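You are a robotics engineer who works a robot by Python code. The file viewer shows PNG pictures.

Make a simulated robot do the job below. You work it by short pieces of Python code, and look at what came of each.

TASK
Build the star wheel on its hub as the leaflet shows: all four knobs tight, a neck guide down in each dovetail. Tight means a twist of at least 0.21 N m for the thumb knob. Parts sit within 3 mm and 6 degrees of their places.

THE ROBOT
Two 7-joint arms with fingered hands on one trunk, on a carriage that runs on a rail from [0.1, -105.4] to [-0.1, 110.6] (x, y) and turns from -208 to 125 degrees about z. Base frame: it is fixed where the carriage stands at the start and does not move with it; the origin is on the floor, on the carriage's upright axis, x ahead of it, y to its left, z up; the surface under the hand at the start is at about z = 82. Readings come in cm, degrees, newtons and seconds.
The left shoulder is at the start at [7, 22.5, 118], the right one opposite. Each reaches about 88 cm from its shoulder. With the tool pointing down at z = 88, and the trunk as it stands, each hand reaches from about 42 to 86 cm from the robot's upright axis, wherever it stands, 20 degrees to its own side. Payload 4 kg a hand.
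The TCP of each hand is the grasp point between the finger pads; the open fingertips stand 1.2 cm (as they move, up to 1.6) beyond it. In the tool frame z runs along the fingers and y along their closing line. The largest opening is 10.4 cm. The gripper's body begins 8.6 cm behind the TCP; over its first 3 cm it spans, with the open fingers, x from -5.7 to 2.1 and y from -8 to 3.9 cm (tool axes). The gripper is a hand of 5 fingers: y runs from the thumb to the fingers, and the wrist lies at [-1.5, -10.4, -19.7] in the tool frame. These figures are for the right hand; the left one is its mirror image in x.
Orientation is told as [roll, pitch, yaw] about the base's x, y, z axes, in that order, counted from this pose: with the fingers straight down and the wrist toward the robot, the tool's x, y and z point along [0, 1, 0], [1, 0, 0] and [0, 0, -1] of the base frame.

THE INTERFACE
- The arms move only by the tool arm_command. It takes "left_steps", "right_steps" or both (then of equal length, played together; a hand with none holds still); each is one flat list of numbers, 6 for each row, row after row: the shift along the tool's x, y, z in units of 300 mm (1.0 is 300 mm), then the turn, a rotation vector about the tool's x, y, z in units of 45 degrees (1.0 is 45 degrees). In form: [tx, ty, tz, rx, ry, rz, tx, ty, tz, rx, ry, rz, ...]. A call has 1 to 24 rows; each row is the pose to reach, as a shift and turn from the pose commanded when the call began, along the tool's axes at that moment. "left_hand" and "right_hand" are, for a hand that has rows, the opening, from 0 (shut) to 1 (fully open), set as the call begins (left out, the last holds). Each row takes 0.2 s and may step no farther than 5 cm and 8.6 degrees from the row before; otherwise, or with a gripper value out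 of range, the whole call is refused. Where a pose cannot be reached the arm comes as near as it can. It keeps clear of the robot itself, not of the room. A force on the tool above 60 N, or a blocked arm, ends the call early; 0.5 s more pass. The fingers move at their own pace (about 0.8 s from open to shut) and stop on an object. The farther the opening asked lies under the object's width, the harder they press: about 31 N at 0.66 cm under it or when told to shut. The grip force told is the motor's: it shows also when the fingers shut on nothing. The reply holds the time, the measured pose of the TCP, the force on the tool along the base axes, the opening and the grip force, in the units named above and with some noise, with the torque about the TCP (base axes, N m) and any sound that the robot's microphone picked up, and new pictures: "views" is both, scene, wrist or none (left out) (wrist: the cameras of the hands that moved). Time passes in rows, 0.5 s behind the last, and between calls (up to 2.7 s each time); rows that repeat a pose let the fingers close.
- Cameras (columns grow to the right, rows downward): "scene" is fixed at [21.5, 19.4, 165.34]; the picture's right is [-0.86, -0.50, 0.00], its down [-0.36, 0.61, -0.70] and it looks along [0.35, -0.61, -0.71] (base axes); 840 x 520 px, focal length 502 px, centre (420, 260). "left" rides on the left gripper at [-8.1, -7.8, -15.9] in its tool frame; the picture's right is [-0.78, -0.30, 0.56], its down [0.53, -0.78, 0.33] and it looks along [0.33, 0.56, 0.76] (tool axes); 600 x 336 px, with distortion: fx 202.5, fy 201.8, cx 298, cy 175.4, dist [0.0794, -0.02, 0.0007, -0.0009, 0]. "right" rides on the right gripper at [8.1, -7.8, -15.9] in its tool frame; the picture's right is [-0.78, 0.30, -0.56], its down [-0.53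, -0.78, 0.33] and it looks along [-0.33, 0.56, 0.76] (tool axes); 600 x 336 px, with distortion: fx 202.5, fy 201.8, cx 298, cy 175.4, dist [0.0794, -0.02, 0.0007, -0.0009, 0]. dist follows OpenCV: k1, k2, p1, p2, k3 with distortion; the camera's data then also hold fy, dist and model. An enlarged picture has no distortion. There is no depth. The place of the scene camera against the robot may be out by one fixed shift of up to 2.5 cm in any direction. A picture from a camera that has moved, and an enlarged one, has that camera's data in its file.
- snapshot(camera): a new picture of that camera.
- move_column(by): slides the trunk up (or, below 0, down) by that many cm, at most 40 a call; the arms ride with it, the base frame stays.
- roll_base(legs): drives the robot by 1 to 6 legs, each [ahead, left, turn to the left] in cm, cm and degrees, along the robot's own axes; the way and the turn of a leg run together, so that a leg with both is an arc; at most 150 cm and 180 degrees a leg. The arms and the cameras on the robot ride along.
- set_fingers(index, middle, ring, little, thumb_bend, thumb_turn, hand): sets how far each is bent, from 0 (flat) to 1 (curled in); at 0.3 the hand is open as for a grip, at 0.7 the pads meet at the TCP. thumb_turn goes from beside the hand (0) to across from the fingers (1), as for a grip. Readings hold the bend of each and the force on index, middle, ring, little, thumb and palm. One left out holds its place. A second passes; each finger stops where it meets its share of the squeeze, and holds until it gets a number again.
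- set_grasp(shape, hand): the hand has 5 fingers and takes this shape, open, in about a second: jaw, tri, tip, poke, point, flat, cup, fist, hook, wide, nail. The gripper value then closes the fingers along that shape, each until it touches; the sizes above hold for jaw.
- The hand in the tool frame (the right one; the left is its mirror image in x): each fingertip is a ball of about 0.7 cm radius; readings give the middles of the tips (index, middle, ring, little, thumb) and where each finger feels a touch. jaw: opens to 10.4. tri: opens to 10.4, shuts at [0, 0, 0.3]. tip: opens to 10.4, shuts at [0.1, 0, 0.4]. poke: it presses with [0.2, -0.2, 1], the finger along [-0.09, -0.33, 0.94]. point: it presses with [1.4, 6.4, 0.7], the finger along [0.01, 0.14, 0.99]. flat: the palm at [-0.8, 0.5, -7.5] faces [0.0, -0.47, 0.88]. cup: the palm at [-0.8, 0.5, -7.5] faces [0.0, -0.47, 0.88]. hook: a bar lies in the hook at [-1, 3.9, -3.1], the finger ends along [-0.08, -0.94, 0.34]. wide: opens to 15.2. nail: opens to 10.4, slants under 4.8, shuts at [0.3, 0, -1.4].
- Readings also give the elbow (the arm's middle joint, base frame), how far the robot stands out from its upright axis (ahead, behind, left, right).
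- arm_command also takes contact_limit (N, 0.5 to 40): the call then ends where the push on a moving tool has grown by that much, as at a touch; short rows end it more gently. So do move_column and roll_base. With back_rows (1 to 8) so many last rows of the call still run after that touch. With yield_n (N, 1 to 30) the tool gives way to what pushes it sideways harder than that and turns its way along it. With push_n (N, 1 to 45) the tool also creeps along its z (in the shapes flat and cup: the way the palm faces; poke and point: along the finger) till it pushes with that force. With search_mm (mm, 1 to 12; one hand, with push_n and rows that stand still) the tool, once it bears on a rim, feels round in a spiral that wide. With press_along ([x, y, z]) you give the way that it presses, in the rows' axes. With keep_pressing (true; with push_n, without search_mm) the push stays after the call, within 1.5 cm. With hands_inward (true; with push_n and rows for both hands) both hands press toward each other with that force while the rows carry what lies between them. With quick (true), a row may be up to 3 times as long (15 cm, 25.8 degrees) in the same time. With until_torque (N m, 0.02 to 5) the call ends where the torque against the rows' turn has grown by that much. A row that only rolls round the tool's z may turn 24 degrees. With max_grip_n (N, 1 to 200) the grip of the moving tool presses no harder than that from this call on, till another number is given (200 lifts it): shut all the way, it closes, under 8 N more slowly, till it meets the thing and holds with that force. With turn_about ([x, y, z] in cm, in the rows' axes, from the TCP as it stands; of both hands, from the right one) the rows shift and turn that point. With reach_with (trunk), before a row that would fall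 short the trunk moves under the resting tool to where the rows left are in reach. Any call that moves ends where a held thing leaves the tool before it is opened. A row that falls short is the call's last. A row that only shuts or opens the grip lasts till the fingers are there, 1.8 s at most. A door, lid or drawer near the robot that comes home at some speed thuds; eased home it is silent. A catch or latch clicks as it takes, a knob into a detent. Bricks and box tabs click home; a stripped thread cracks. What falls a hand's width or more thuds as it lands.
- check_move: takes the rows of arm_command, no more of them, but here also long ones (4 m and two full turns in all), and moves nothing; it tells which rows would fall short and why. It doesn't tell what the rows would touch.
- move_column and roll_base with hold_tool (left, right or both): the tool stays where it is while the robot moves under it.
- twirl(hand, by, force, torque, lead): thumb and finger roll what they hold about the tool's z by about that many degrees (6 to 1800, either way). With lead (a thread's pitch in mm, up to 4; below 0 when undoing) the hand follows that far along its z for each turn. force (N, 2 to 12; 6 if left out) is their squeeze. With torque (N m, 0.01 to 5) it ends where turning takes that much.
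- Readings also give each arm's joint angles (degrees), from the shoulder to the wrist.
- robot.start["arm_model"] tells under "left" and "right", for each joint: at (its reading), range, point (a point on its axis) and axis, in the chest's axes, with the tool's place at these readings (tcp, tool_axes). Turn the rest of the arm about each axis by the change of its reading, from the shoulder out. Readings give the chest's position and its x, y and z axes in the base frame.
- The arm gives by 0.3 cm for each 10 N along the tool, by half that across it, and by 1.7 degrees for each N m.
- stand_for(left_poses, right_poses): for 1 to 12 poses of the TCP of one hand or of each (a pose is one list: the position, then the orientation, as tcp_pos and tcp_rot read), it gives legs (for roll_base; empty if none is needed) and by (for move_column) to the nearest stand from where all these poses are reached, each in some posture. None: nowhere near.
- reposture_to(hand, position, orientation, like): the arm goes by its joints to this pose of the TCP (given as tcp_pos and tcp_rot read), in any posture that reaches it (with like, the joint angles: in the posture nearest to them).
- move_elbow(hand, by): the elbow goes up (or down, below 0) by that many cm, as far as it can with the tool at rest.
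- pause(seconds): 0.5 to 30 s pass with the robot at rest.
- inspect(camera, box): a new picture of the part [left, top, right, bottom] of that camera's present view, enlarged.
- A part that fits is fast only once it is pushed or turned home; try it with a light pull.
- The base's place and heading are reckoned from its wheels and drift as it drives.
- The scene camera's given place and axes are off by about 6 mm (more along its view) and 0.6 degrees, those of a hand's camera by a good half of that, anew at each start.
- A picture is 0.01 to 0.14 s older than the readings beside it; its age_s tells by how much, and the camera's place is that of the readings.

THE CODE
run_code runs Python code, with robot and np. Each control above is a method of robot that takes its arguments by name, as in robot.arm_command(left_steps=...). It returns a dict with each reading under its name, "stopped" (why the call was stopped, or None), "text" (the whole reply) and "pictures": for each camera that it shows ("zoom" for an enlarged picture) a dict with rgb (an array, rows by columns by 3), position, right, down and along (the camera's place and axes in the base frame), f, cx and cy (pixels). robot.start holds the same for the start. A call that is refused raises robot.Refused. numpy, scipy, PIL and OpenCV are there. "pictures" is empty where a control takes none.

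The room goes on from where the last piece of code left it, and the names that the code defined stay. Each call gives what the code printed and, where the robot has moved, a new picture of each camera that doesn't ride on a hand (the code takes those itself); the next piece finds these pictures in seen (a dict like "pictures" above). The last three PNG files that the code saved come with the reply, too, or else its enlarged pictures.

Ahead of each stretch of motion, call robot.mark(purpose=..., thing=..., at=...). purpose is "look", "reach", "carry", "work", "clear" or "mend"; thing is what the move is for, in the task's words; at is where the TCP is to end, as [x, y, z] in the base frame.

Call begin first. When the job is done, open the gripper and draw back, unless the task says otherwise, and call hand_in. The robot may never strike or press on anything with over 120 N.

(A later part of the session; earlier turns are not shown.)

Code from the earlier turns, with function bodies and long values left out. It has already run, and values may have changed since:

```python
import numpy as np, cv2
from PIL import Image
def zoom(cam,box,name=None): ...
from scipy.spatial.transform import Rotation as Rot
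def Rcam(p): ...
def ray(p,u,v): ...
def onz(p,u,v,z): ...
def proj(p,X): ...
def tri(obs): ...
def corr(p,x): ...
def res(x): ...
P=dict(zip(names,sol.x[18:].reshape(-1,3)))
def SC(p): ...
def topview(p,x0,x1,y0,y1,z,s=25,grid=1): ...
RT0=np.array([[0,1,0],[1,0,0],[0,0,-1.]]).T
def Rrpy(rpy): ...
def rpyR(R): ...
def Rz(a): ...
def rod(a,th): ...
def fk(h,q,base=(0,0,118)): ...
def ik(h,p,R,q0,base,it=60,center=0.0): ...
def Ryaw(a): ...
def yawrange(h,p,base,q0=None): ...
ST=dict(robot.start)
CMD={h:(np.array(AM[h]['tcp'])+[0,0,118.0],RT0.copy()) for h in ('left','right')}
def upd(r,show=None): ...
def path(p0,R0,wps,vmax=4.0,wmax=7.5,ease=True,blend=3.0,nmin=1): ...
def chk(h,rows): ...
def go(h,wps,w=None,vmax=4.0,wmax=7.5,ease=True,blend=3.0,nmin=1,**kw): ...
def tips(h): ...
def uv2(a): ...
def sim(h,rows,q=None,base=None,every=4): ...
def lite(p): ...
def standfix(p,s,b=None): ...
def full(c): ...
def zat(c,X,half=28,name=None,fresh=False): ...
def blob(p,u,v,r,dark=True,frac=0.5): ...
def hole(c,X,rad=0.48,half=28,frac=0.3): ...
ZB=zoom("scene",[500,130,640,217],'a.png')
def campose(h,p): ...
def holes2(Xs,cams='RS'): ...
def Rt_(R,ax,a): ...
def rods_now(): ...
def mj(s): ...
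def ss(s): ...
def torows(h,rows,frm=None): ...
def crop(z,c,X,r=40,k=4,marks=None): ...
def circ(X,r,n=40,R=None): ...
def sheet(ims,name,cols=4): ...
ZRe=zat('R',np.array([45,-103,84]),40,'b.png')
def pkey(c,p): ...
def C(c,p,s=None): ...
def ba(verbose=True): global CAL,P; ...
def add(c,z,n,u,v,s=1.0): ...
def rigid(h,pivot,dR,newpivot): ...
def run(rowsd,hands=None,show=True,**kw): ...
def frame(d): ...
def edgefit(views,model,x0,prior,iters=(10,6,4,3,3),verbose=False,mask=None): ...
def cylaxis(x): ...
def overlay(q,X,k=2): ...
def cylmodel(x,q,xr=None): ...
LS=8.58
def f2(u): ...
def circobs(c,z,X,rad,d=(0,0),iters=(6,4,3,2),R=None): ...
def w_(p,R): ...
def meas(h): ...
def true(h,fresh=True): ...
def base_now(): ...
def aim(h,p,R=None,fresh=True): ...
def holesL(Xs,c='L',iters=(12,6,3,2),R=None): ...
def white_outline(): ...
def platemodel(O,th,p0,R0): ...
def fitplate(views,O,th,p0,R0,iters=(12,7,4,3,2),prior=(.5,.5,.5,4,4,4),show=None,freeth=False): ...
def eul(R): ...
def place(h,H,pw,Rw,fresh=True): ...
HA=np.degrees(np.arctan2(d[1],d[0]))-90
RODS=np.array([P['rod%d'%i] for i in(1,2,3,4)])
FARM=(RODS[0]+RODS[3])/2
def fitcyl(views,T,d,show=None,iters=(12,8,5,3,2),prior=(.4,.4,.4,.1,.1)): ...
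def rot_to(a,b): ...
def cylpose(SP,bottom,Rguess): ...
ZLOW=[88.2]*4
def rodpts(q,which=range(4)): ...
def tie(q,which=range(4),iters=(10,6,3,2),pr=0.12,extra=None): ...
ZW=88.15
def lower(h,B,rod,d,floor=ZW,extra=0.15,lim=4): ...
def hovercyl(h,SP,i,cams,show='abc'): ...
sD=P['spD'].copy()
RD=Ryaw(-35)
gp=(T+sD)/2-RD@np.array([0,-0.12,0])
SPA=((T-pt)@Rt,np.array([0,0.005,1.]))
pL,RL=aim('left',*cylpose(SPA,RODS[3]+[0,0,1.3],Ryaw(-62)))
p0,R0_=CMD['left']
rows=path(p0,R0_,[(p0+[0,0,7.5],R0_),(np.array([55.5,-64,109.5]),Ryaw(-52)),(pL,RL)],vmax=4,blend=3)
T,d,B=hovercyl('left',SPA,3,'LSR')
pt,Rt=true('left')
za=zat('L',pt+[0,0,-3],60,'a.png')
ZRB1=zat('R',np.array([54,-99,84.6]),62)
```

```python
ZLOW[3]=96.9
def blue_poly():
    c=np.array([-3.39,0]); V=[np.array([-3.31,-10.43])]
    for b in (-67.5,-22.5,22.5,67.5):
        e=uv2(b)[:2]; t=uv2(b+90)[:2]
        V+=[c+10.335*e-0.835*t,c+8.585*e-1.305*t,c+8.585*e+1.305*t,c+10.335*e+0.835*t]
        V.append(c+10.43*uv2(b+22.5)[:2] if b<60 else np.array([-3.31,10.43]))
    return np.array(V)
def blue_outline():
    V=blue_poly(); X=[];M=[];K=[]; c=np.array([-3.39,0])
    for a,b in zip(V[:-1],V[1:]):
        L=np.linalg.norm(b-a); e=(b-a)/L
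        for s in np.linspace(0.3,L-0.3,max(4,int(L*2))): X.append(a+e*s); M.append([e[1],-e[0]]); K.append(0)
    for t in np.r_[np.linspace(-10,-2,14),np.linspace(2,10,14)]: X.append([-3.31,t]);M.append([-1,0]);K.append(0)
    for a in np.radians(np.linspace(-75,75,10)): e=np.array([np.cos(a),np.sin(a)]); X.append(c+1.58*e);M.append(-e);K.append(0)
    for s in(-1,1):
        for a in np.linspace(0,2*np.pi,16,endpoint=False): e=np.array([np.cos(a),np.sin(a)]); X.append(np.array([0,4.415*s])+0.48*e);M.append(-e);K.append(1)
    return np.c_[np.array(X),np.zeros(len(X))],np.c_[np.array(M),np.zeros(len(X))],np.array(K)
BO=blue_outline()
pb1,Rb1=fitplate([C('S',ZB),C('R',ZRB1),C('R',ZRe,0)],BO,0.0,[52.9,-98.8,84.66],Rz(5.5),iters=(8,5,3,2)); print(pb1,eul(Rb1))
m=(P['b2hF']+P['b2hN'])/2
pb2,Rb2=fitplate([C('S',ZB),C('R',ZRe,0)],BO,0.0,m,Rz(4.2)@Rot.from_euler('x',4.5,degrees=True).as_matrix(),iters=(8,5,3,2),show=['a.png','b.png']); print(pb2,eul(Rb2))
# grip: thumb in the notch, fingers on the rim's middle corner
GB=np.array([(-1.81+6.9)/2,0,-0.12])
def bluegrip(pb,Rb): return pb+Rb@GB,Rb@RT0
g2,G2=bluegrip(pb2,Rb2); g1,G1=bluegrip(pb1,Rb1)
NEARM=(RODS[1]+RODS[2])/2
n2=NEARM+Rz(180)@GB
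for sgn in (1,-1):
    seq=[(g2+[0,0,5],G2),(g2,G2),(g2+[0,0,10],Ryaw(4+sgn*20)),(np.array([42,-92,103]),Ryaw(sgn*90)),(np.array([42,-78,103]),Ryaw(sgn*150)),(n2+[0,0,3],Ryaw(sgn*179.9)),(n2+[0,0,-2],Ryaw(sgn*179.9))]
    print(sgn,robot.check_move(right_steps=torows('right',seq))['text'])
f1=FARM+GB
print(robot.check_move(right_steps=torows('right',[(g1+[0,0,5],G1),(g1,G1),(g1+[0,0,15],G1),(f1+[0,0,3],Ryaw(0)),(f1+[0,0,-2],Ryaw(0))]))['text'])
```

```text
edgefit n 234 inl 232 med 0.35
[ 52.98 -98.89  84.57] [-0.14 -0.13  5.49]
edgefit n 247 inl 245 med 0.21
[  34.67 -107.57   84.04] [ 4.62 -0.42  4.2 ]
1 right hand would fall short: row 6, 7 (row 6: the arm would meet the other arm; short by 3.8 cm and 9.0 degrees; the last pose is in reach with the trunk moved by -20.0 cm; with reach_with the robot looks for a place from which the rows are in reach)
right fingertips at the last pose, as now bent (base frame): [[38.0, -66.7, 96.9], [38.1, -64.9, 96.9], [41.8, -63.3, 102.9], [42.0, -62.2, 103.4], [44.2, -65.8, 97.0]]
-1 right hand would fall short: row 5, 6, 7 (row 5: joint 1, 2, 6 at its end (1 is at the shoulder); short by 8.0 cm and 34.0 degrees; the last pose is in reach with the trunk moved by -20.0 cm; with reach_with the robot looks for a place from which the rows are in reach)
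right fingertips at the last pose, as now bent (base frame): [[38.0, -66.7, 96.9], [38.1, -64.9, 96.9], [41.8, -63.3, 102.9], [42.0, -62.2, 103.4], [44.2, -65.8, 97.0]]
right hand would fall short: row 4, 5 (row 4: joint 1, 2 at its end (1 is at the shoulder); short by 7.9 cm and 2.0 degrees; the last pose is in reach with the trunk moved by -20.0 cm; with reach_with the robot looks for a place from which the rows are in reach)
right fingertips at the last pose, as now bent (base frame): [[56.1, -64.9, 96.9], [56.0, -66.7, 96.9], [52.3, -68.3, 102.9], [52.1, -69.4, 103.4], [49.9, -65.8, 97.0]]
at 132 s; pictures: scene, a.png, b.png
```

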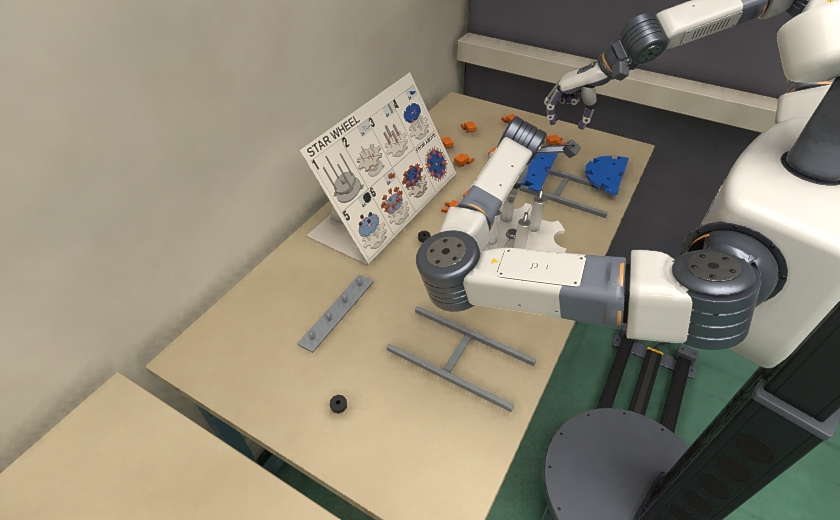

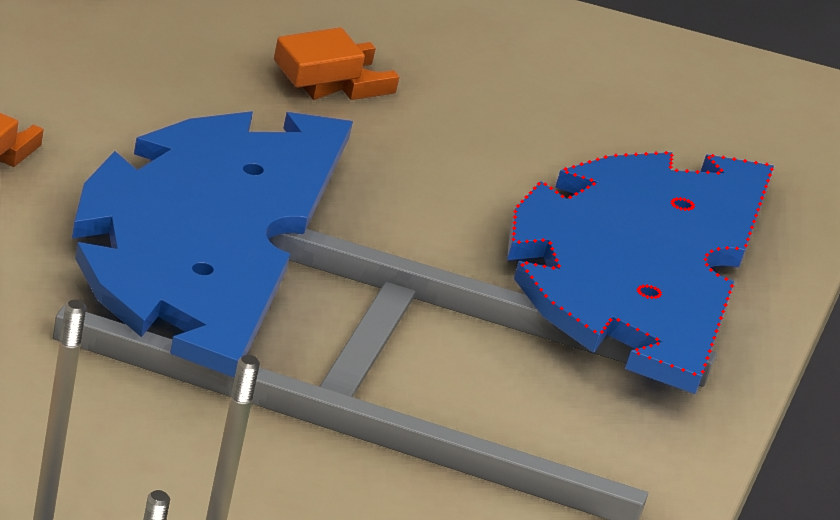

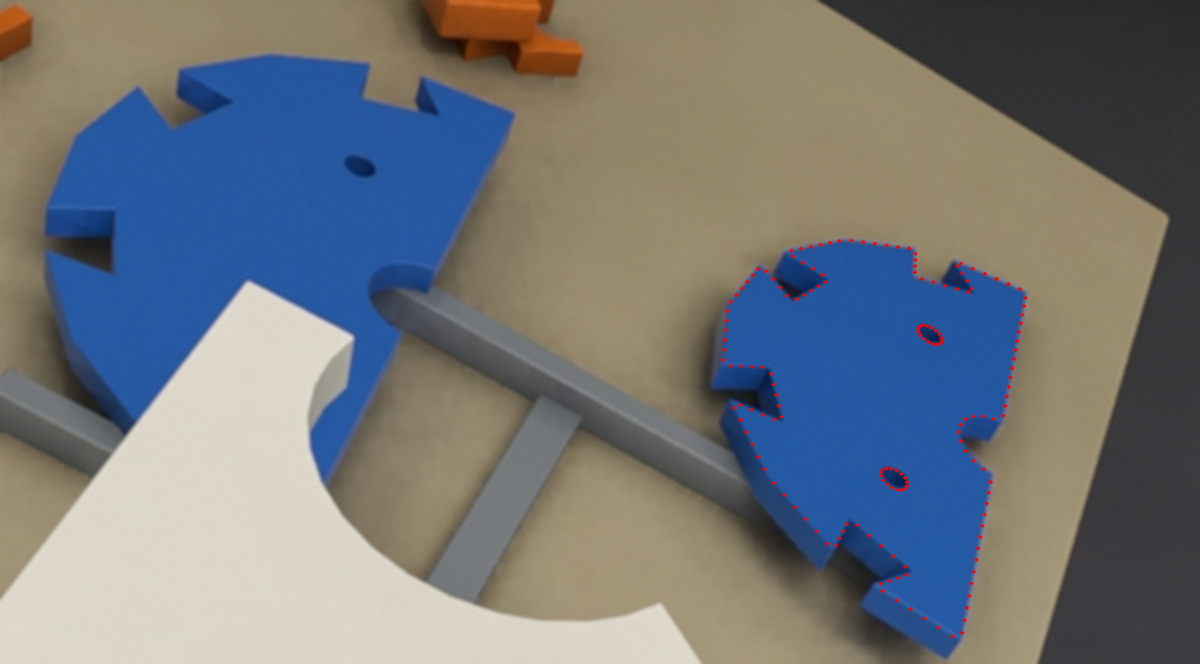

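```python
robot.mark(purpose="clear",thing="spacer",at=[50.4,-69.9,103])
r=run({'left':[CMD['left']]},{'left':0.5},show=False)
kA=P['kA'].copy(); kA[2]=84.05; RKA=Ryaw(5)
p0,R0_=CMD['left']
rowsL=path(p0,R0_,[(p0+[0,0,7.5],R0_),(np.array([54,-50,104]),Ryaw(-40)),(kA+[0,0,5],RKA)],vmax=4.5,blend=2.5)
rowsR=path(*CMD['right'],[(g2+[0,0,4.5],G2)],vmax=3,nmin=len(rowsL))
print(len(rowsL),len(rowsR),chk('left',rowsL),chk('right',rowsR))
robot.mark(purpose="reach",thing="blue half",at=[float(v) for v in g2])
r=run({'left':rowsL,'right':rowsR},{'right':1.0})
print(ST['right_fingertips'])
za=zat('R',pb2,70); zb=zat('S',pb2,43)
pb2,Rb2=fitplate([C('R',za),C('S',ZB)],BO,0.0,pb2,Rb2,iters=(10,6,3,2),show=['a.png','b.png']); print(pb2,eul(Rb2))
g2,G2=bluegrip(pb2,Rb2)
seq=[(g2,G2),(g2+[0,0,10],Ryaw(24)),(np.array([42,-92,103]),Ryaw(90)),(np.array([42,-78,103]),Ryaw(150)),(n2+[0,0,3],Ryaw(179.9)),(n2+[0,0,-2],Ryaw(179.9)),(n2+[0,0,5],Ryaw(179.9)),(np.array([48,-80,103]),Ryaw(90)),(g1+[0,0,5],G1),(g1,G1),(g1+[0,0,15],G1),(f1+[0,0,3],Ryaw(0)),(f1+[0,0,-2],Ryaw(0))]
print(robot.check_move(right_steps=torows('right',seq[:7]))['text'])
try: print(robot.check_move(right_steps=torows('right',seq))['text'])
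except Exception as e: print(e)
```

```text
EXTRA: ["left joints allow a turn about the tool's z of: [180.0, -130.0]"]
18 18 every row is in reach
left fingertips at the last pose, as now bent (base frame): [[61.6, -12.3, 88.7], [57.9, -11.7, 93.5], [57.4, -10.2, 94.7], [57.2, -9.1, 95.4], [55.0, -12.9, 88.8]] every row is in reach
right fingertips at the last pose, as now bent (base frame): [[40.2, -106.6, 88.3], [40.2, -108.4, 88.1], [36.6, -110.8, 94.0], [36.5, -111.9, 94.4], [34.1, -108.0, 88.3]]
t=137.7 stop=None left: pos [58.33, -12.36, 89.15] rot [-0.2, -0.1, 4.7] F [0.4, 0.2, 0.4] T [0.01, -0.01, -0.02] w 5.11 g 0.1 ff [0.0, 0.0, 0.0, 0.0, 0.0, 0.0]
   q [56.2, 93.4, -74.4, 104.9, 61.0, -41.7, 44.5] elbow [19.23, -0.45, 118.99] chest [0.07, -54.34, 118.19]
t=137.7 stop=None right: pos [37.2, -107.67, 88.63] rot [4.7, -0.2, 4.3] F [0.6, -0.6, 0.3] T [-0.01, 0.02, 0.0] w 9.85 g 0.0 ff [0.0, 0.0, 0.0, 0.0, 0.0, 0.1]
   q [-31.5, 88.4, 15.0, 105.6, 91.1, -37.5, -3.4] elbow [-3.92, -111.52, 117.22] chest [0.07, -54.34, 118.19]
  EXTRA: ["left joints allow a turn about the tool's z of: [180.0, -150.0]", "right joints allow a turn about the tool's z of: [190.0, -90.0]"]
[[0.89, 5.95, 0.31], [-0.85, 5.9, 0.43], [-2.56, -0.72, -5.58], [-3.7, -0.85, -6.12], [-0.02, -5.98, 0.18]]
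edgefit n 198 inl 198 med 0.39
[  34.66 -107.55   84.07] [ 4.61 -0.48  4.1 ]
every row is in reach
right fingertips at the last pose, as now bent (base frame): [[35.2, -66.7, 104.0], [35.2, -64.9, 103.9], [41.8, -63.3, 109.9], [42.0, -62.2, 110.4], [47.1, -65.8, 104.1]]
every row is in reach
right fingertips at the last pose, as now bent (base frame): [[58.9, -64.9, 97.0], [58.9, -66.7, 96.9], [52.3, -68.3, 102.9], [52.1, -69.4, 103.4], [47.0, -65.8, 97.1]]
at 138 s; pictures: scene, a.png, b.png
```

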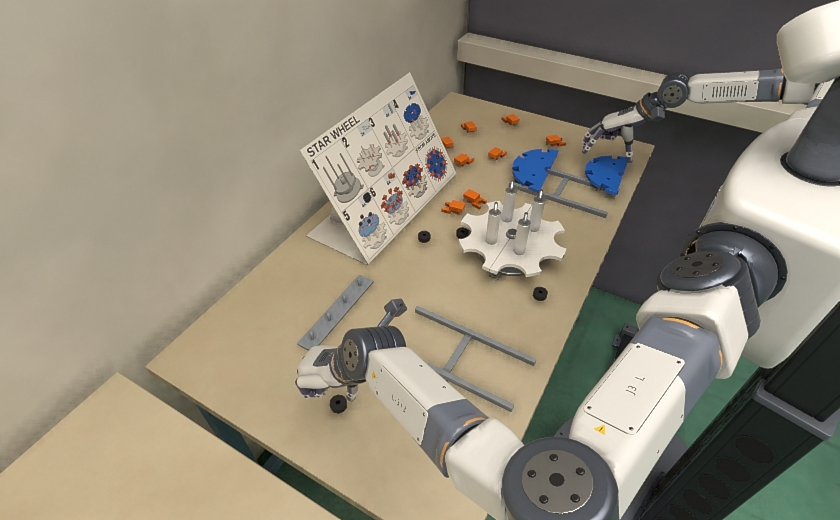

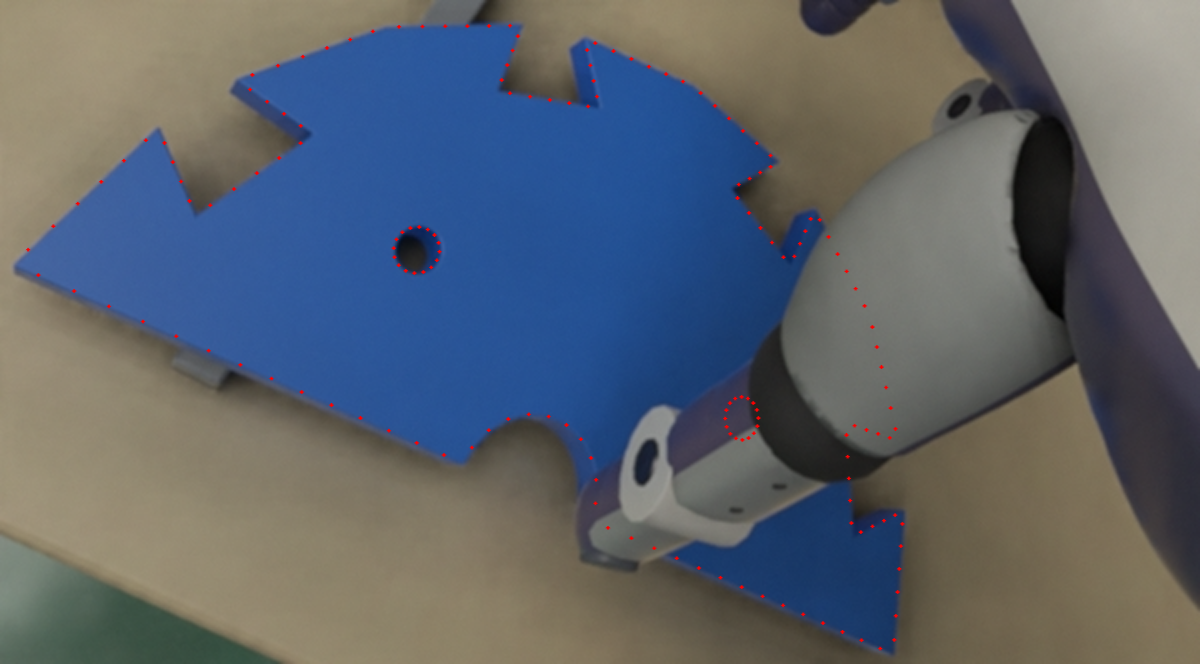

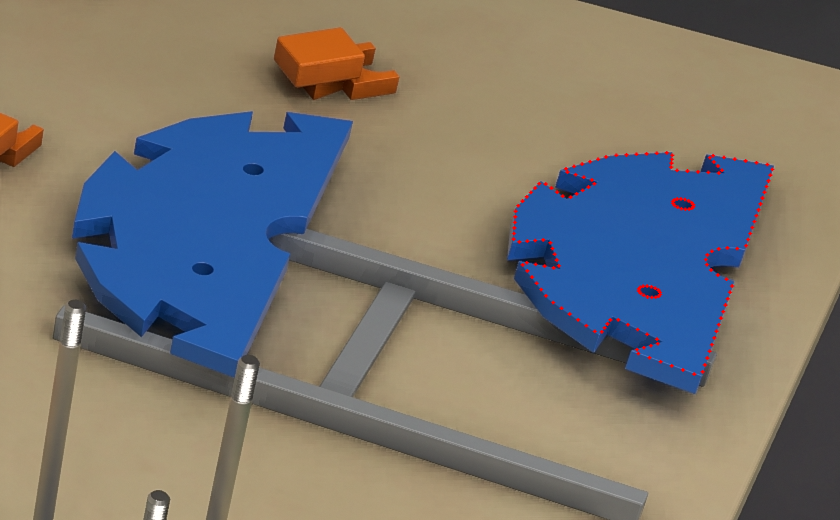

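```python
GB=np.array([2.6,0,-0.3]); g2,G2=bluegrip(pb2,Rb2)
r=go('right',[aim('right',g2,G2)],vmax=2,contact_limit=8)
print(true('right')[0]-g2)
assert not r['stopped']
r=run({'right':[CMD['right']]},{'right':0.0},max_grip_n=18)
print(ST['right_fingertips'],ST['right_touch'])
za=zat('R',pb2,80,'a.png')
```

```text
t=140.2 stop=None right: pos [37.19, -107.5, 83.76] rot [4.4, -0.7, 4.1] F [0.3, 0.0, 0.3] T [0.0, -0.01, -0.02] w 9.85 g 0.1 ff [0.1, 0.1, 0.0, 0.0, 0.1, 0.1]
   q [-45.1, 98.8, 12.6, 103.0, 97.7, -19.0, -4.7] elbow [-0.23, -111.71, 120.72] chest [-0.05, -54.3, 118.09]
  EXTRA: ["right joints allow a turn about the tool's z of: [0.0, 0.0]"]
[-0.09 -0.2  -0.13]
t=141.3 stop=None right: pos [37.15, -107.49, 83.73] rot [4.4, -0.7, 4.1] F [0.7, -0.1, -0.2] T [0.01, 0.04, -0.01] w 8.07 g 17.9 ff [6.6, 5.7, 0.0, 0.0, 12.7, 0.1]
   q [-45.1, 98.8, 12.6, 103.0, 97.6, -19.0, -4.6] elbow [-0.23, -111.71, 120.72] chest [-0.05, -54.31, 118.09]
  EXTRA: ["right joints allow a turn about the tool's z of: [0.0, 0.0]"]
[[0.98, 4.9, 0.44], [-0.96, 4.91, 0.44], [-2.54, -0.72, -5.71], [-3.63, -0.8, -6.26], [-0.02, -4.83, 0.23]] [[0.78, 4.47, 0.15], [-0.79, 4.56, 0.37], None, None, [-0.04, -4.34, 0.22]]
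at 141 s; pictures: scene, a.png
```

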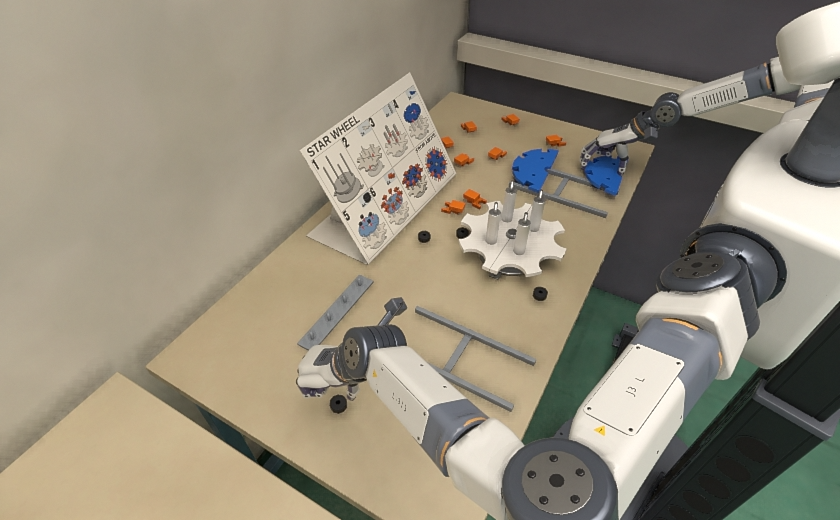

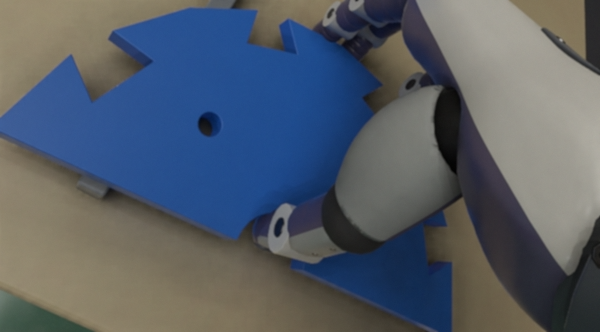

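```python
robot.mark(purpose="carry",thing="blue half",at=[41.0,-65.4,97.4])
p0,R0_=CMD['right']
rows=path(p0,R0_,[(p0+[0.5,0.8,8],Ryaw(6))],vmax=2.5)
print(chk('right',rows))
r=run({'right':rows})
print(ST['right_fingertips'],ST['right_touch'])
ptr,Rtr=true('right'); pg=ptr-Rtr@RT0.T@GB; Rg_=Rtr@RT0.T
za=zat('R',pg,80); zb=zat('S',pg,43)
pb,Rb=fitplate([C('R',za),C('S',zb)],BO,0.0,pg,Rg_,iters=(14,8,5,3,2),show=['a.png','b.png']); print(pb,eul(Rb))
HB=((pb-ptr)@Rtr,Rtr.T@Rb); print(HB[0])
pend,Rend=place('right',HB,NEARM+[0,0,2.8],Rz(180+HA)); print(pend,rpyR(Rend))
def turnrows(p0,R0_,pend,Rend,ang,n=24,zfrac=0.5,start=0.1):
    v=np.ones(n); v[0]=0.5; v[1]=0.85; v[-1]=0.35; v[-2]=0.7; sa=np.cumsum(v)/v.sum(); rows=[]
    rest=Rot.from_matrix((Rz(ang)@R0_).T@Rend).as_rotvec()
    for i in range(n):
        s=(i+1)/n; p=p0+(pend-p0)*ss((s-start)/(1-start)); p[2]=p0[2]+(pend[2]-p0[2])*ss(s/zfrac)
        rows.append((p,Rz(ang*sa[i])@R0_@Rot.from_rotvec(rest*s).as_matrix()))
    return rows
ang=(rpyR(Rend)[2]-rpyR(CMD['right'][1])[2])%360; print(ang)
rows=turnrows(*CMD['right'],pend,Rend,ang)
print(chk('right',rows)); print(robot.check_move(right_steps=torows('right',rows[1::2]+[(pend-[0,0,5],Rend)]))['text'])
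```

```text
every row is in reach
right fingertips at the last pose, as now bent (base frame): [[42.5, -105.3, 91.2], [42.7, -107.1, 91.2], [37.3, -109.2, 97.3], [37.3, -110.3, 97.9], [33.0, -107.2, 91.3]]
t=143.0 stop=None right: pos [37.82, -106.66, 91.74] rot [-0.1, 0.0, 6.1] F [0.9, -0.1, -1.9] T [-0.01, 0.01, 0.02] w 8.06 g 18.3 ff [9.4, 8.8, 0.1, 0.0, 19.0, 0.0]
   q [-23.9, 86.5, 14.6, 110.3, 82.8, -45.3, 1.3] elbow [-4.12, -111.24, 115.68] chest [-0.03, -54.31, 118.09]
  EXTRA: ["right joints allow a turn about the tool's z of: [180.0, -160.0]"]
[[0.98, 4.9, 0.44], [-0.96, 4.91, 0.44], [-2.52, -0.56, -6.54], [-3.73, -0.62, -6.95], [0.04, -4.69, 0.32]] [[0.93, 4.48, 0.36], [-0.79, 4.49, 0.4], None, None, [-0.01, -4.29, 0.22]]
edgefit n 105 inl 99 med 0.37
[  35.13 -106.91   92.02] [0.52 0.01 7.17]
[ 0.08 -2.43 -0.4 ]
[ 41.47 -64.79 101.55] [ -0.52  -0.02 178.87]
172.86987255167415
every row is in reach
right fingertips at the last pose, as now bent (base frame): [[36.5, -66.0, 101.3], [36.6, -64.2, 101.3], [42.0, -62.8, 108.2], [42.1, -61.6, 108.7], [46.2, -65.3, 101.4]]
every row is in reach
right fingertips at the last pose, as now bent (base frame): [[36.5, -66.0, 96.3], [36.6, -64.2, 96.3], [42.0, -62.8, 103.2], [42.1, -61.6, 103.7], [46.2, -65.3, 96.4]]
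at 143 s; pictures: scene, a.png, b.png
```

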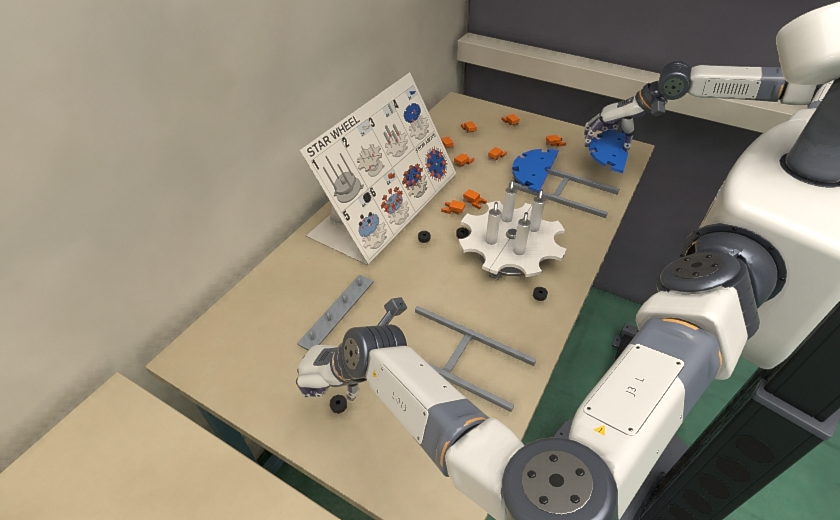

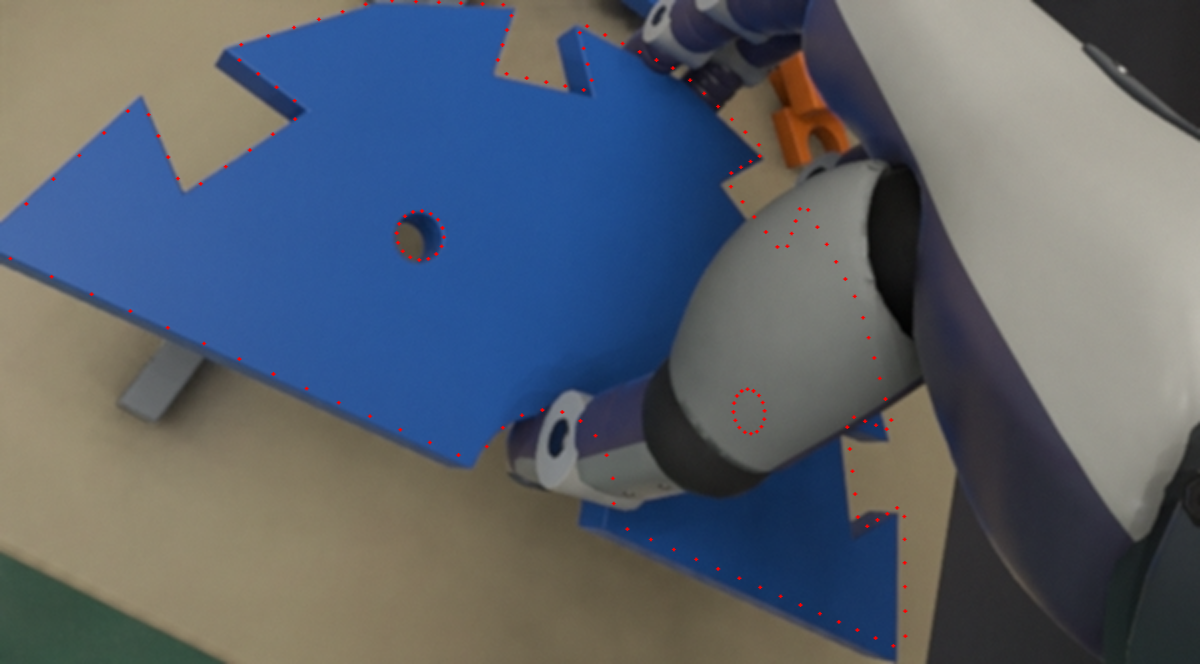

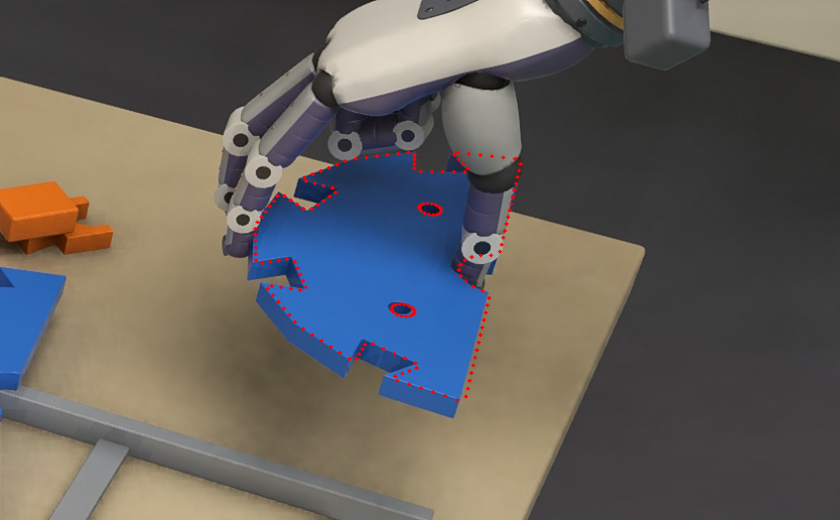

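```python
rows=[(p+np.array([0,-0.15,0.3])*ss((i+1)/24),R) for i,(p,R) in enumerate(rows)]
r=run({'right':rows})
print(ST['right_fingertips'],ST['right_touch'])
ptr,Rtr=true('right'); print(ptr,rpyR(Rtr)); pg,Rg_=ptr+Rtr@HB[0],Rtr@HB[1]
za=zat('R',pg+[2,0,0],85,'a.png'); zb=zat('S',pg+[1,0,-1],43,'b.png')
```

```text
t=148.7 stop=None right: pos [41.57, -65.3, 101.93] rot [-0.7, 0.0, 178.8] F [-0.4, 0.1, -1.5] T [0.01, 0.05, 0.03] w 7.82 g 18.2 ff [9.3, 8.5, 0.1, 0.0, 19.0, 0.0]
   q [95.8, 12.7, -91.5, 83.5, 129.0, -107.7, -115.3] elbow [33.26, -90.65, 120.96] chest [0.09, -54.4, 117.83]
  EXTRA: ["right joints allow a turn about the tool's z of: [300.0, -60.0]"]
[[0.85, 4.81, 0.34], [-0.96, 4.91, 0.44], [-2.49, -0.42, -6.61], [-3.75, -0.63, -7.12], [0.04, -4.69, 0.32]] [[0.95, 4.45, 0.41], [-0.87, 4.34, 0.4], None, None, [-0.02, -4.29, 0.23]]
[ 41.41 -65.22 101.9 ] [ -0.67  -0.04 178.87]
at 149 s; pictures: scene, a.png, b.png
```

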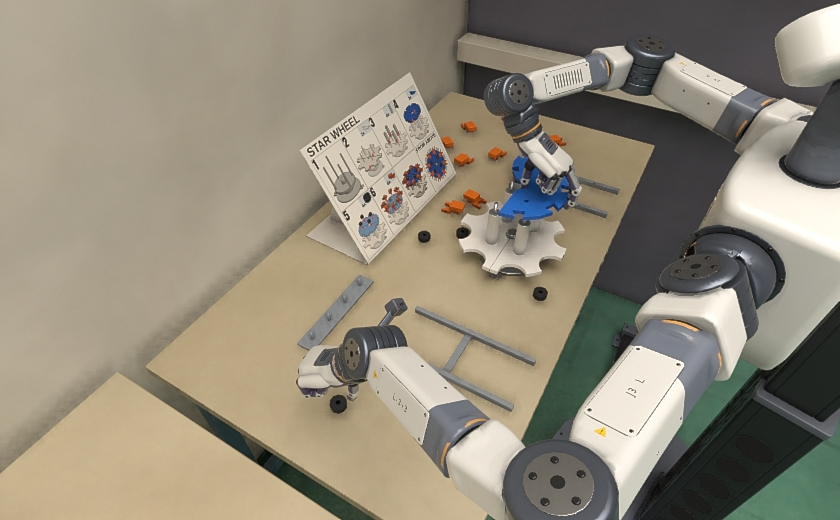

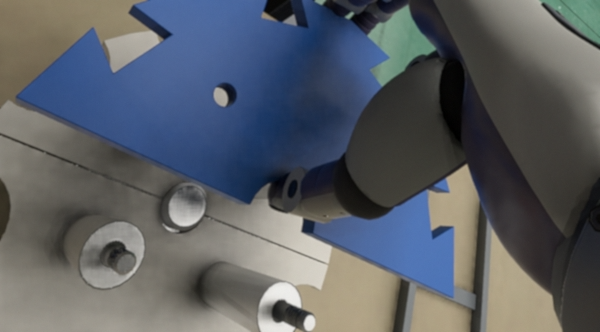

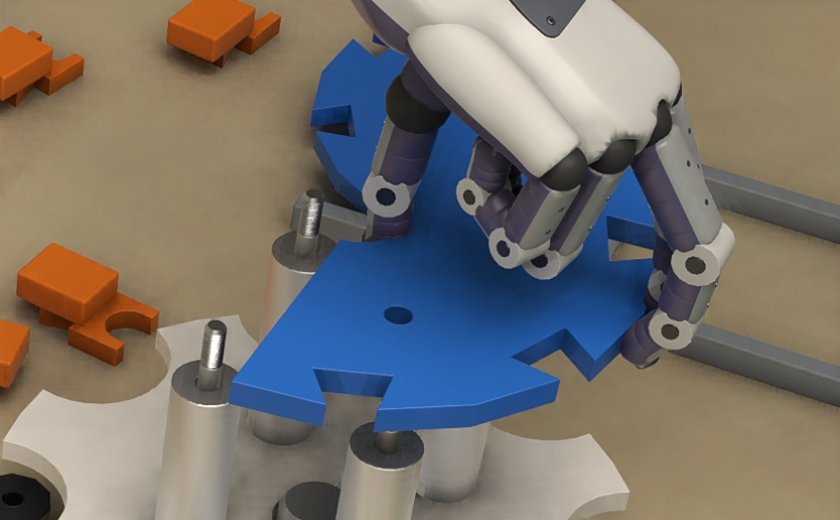

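```python
def platemodel(O,th,p0,R0):
    X,M,K=O; T=np.cross([0,0,1.],M)
    def pose(x): return p0+x[:3],Rot.from_rotvec(np.radians(x[3:6])).as_matrix()@R0
    def m(x,q,xr=None):
        p,R=pose(x); pr,Rr=pose(x if xr is None else xr)
        V=(np.array(q['position'])-pr)@Rr-X; dn=(V*M).sum(1)/np.linalg.norm(V,axis=1)
        if th==0: return X@R.T+p,T@R.T
        vis=(dn>0)&(K==0); keep=~vis|(dn>0.3)
        return np.r_[X[keep],X[vis]-[0,0,th]]@R.T+p,np.r_[T[keep],T[vis]]@R.T
    return m,pose
vs=[tie(C('R',za),[0,3],iters=(8,5,3,2)),tie(C('S',zb),[0,3],iters=(5,3,2))]
pb,Rb=fitplate(vs,BO,1.0,pg,Rg_,iters=(7,5,3,2),show=['a.png','b.png']); print(pb,eul(Rb),'err',pb-NEARM)
pb_,Rb_=fitplate(vs,BO,0.0,pg,Rg_,iters=(7,5,3,2)); print(pb_,eul(Rb_),'err',pb_-NEARM)
HB=((pb-ptr)@Rtr,Rtr.T@Rb); print(HB[0])
Image.fromarray(overlay(vs[0],rodpts(vs[0])[0])).save('c.png')
```

```text
edgefit n 29 inl 29 med 0.17
  tie shift [ 0.01  0.14 -0.11]
edgefit n 36 inl 36 med 0.41
  tie shift [-0.02 -0.   -0.01]
edgefit n 151 inl 142 med 0.3
[ 44.   -65.41 102.24] [  0.25   0.66 178.78] err [ 0.36 -0.02  2.95]
edgefit n 126 inl 119 med 0.27
[ 43.99 -65.42 102.23] [  0.41   0.74 178.86] err [ 0.35 -0.03  2.93]
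[ 0.14 -2.59 -0.35]
at 149 s; pictures: a.png, b.png, c.png
```

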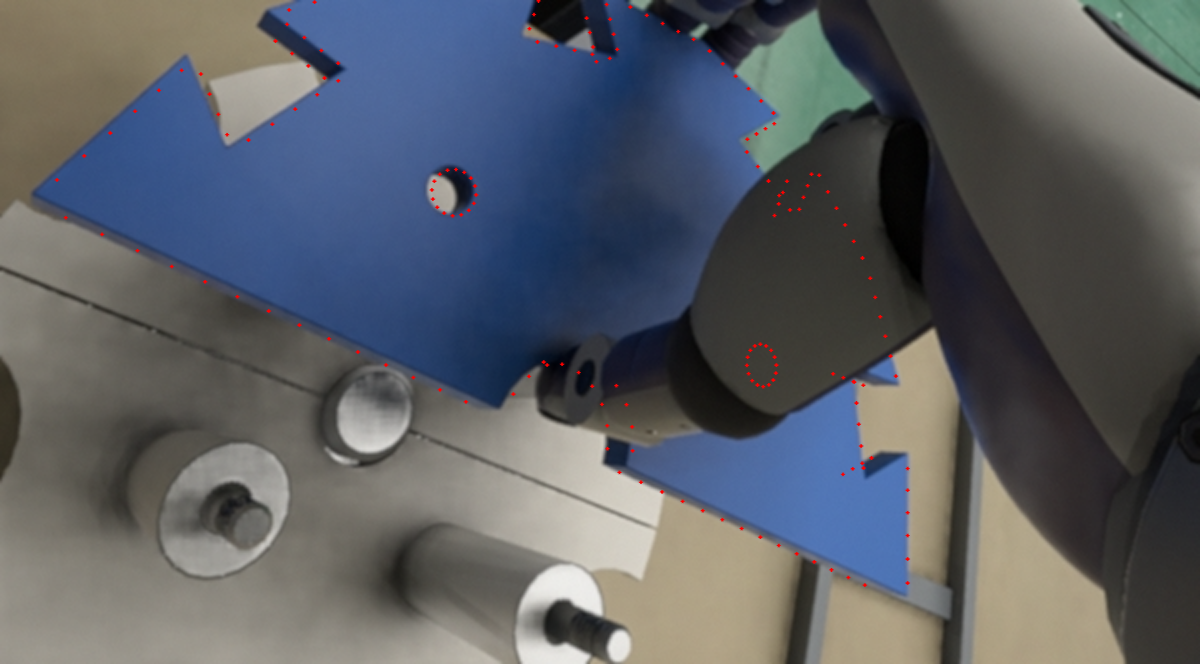

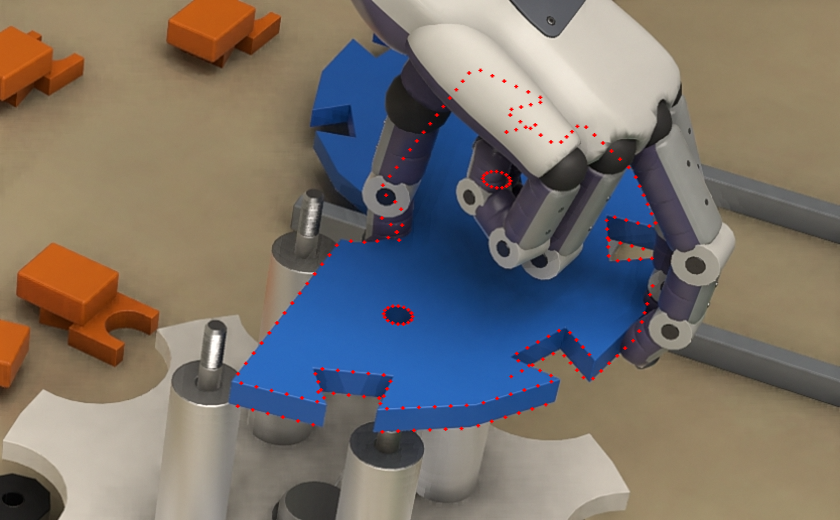

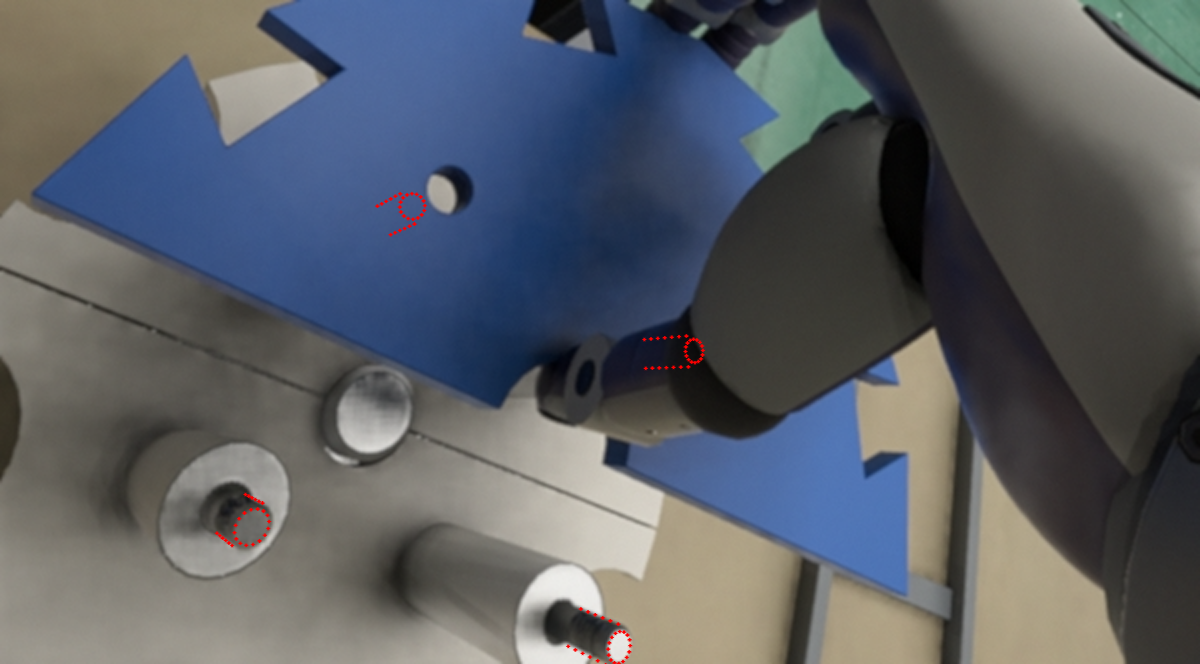

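```python
def joint(views,obj,x0,prior,static,iters=(12,8,5,3,2,2),show=None,camsd=0.1):
    "obj(x,q,xr)->(X,T); static(q)->(X,T); each view gets a shift"
    n=len(x0); idx={id(q):i for i,q in enumerate(views)}; st=[static(q) for q in views]
    def m(x,q,xr=None):
        i=idx[id(q)]; X,T=obj(x[:n],q,None if xr is None else xr[:n])
        return np.r_[X,st[i][0]]+x[n+3*i:n+3*i+3],np.r_[T,st[i][1]]
    pr=np.r_[prior,np.concatenate([np.full(3,0.01 if q['rgb'].shape[1]>700 else camsd/2) for q in views])]
    x=edgefit(views,m,np.r_[x0,np.zeros(3*len(views))],pr,iters=iters,verbose=True); print('  shifts',x[n:].reshape(-1,3).round(2).tolist())
    if show:
        for q,nm in zip(views,show): Image.fromarray(overlay(q,m(x,q)[0],2 if q['rgb'].shape[1]<700 else 1)).save(nm+'.png')
    return x[:n]
vs=[C('R',za),C('S',zb)]
for th in (1.0,0.0):
    m,pose=platemodel(BO,th,pb,Rb)
    x=joint(vs,m,np.zeros(6),[.5,.5,.5,4,4,4],lambda q:rodpts(q,[0,3]),show='ab' if th else None); p_,R_=pose(x); print(p_,eul(R_),'err',p_-NEARM)
    if th: pb2_,Rb2_=p_,R_
p_,R_=fitplate([vs[0]],BO,1.0,pb,Rb,iters=(12,8,5,3,2)); print('R only',p_,eul(R_))
p_,R_=fitplate([vs[1]],BO,1.0,pb,Rb,iters=(5,3,2)); print('S only',p_,eul(R_))
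```

```text
edgefit n 259 inl 250 med 0.3
  shifts [[0.0, 0.04, 0.03], [-0.04, 0.02, -0.0]]
[ 44.02 -65.44 102.23] [  0.32   0.74 178.87] err [ 0.38 -0.05  2.93]
edgefit n 225 inl 220 med 0.22
  shifts [[0.0, 0.04, 0.03], [-0.03, 0.01, -0.0]]
[ 44.01 -65.43 102.21] [  0.33   0.67 178.91] err [ 0.37 -0.04  2.91]
edgefit n 81 inl 80 med 0.16
R only [ 44.03 -65.4  102.26] [  0.29   0.45 178.9 ]
edgefit n 108 inl 102 med 0.43
S only [ 43.98 -65.45 102.23] [  0.61   0.94 178.66]
at 149 s; pictures: a.png, b.png
```

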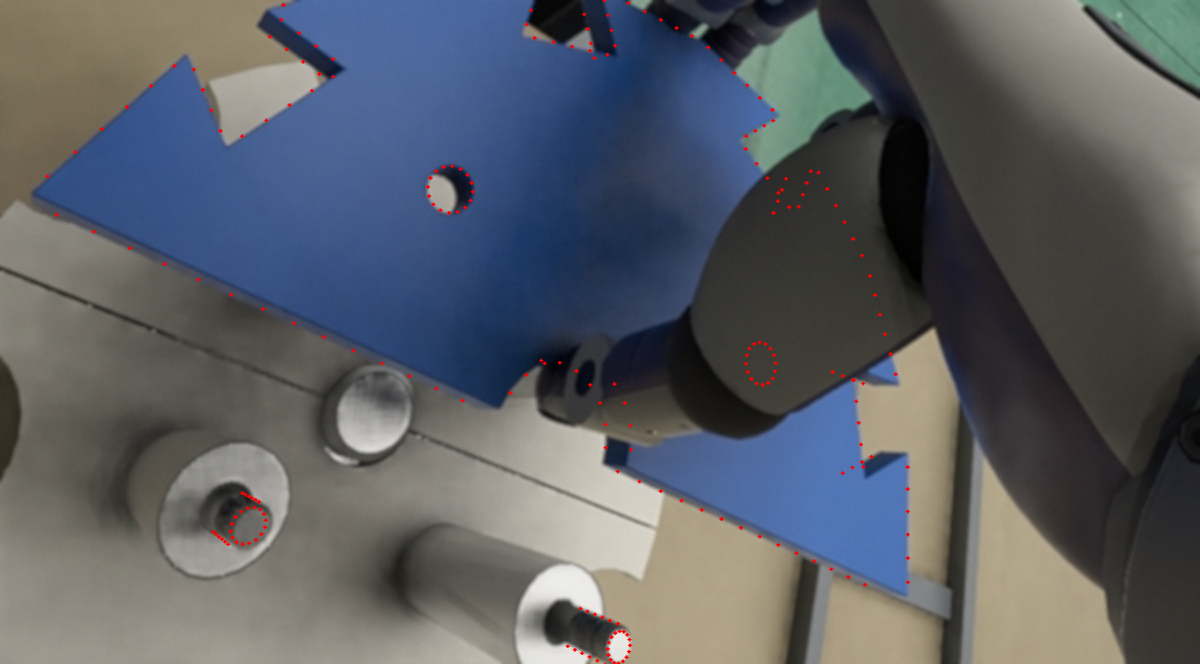

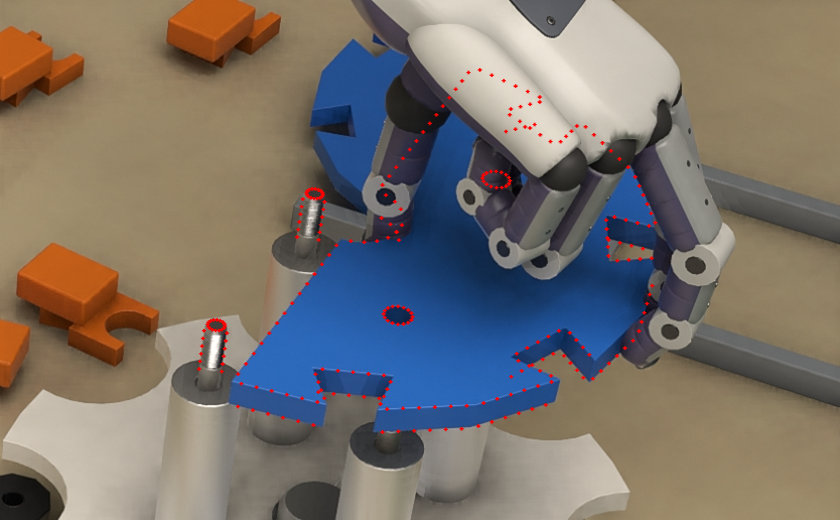

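```python
pb,Rb=pb2_,Rb2_; ptr,Rtr=true('right'); HB=((pb-ptr)@Rtr,Rtr.T@Rb)
ZB_TOP=ZW+8.55+1.0
pa,Ra=place('right',HB,NEARM+[0,0,1.5],Rz(180+HA)); tot=NEARM[2]+1.5-ZB_TOP
rows=path(*CMD['right'],[(pa,Ra)],vmax=0.8,wmax=1.5)+[(pa-[0,0,d],Ra) for d in (0.25,0.5,0.75,1.1,1.6,2.2,tot-0.3,tot+0.1)]
r=run({'right':rows},contact_limit=4)
ptr,Rtr=true('right'); pg,Rg_=ptr+Rtr@HB[0],Rtr@HB[1]; print(pg,ST['right_touch'])
za=zat('R',pg+[2,0,0],85,'a.png'); zb=zat('S',pg+[1,0,-1],43,'b.png')
```

```text
t=151.7 stop=None right: pos [41.06, -65.31, 97.52] rot [-0.9, -0.7, 179.7] F [0.7, -0.5, -1.3] T [0.03, -0.02, 0.01] w 7.82 g 17.4 ff [9.3, 8.4, 0.0, 0.1, 19.6, 0.1]
   q [94.3, 12.5, -97.4, 84.3, 127.8, -102.7, -119.2] elbow [33.74, -90.32, 120.16] chest [-0.01, -54.37, 117.97]
  EXTRA: ["right joints allow a turn about the tool's z of: [120.0, -70.0]"]
[ 43.41 -65.59  97.77] [[0.87, 4.41, 0.37], [-0.73, 4.39, 0.4], None, None, [0.24, -4.33, 0.2]]
at 152 s; pictures: scene, a.png, b.png
```

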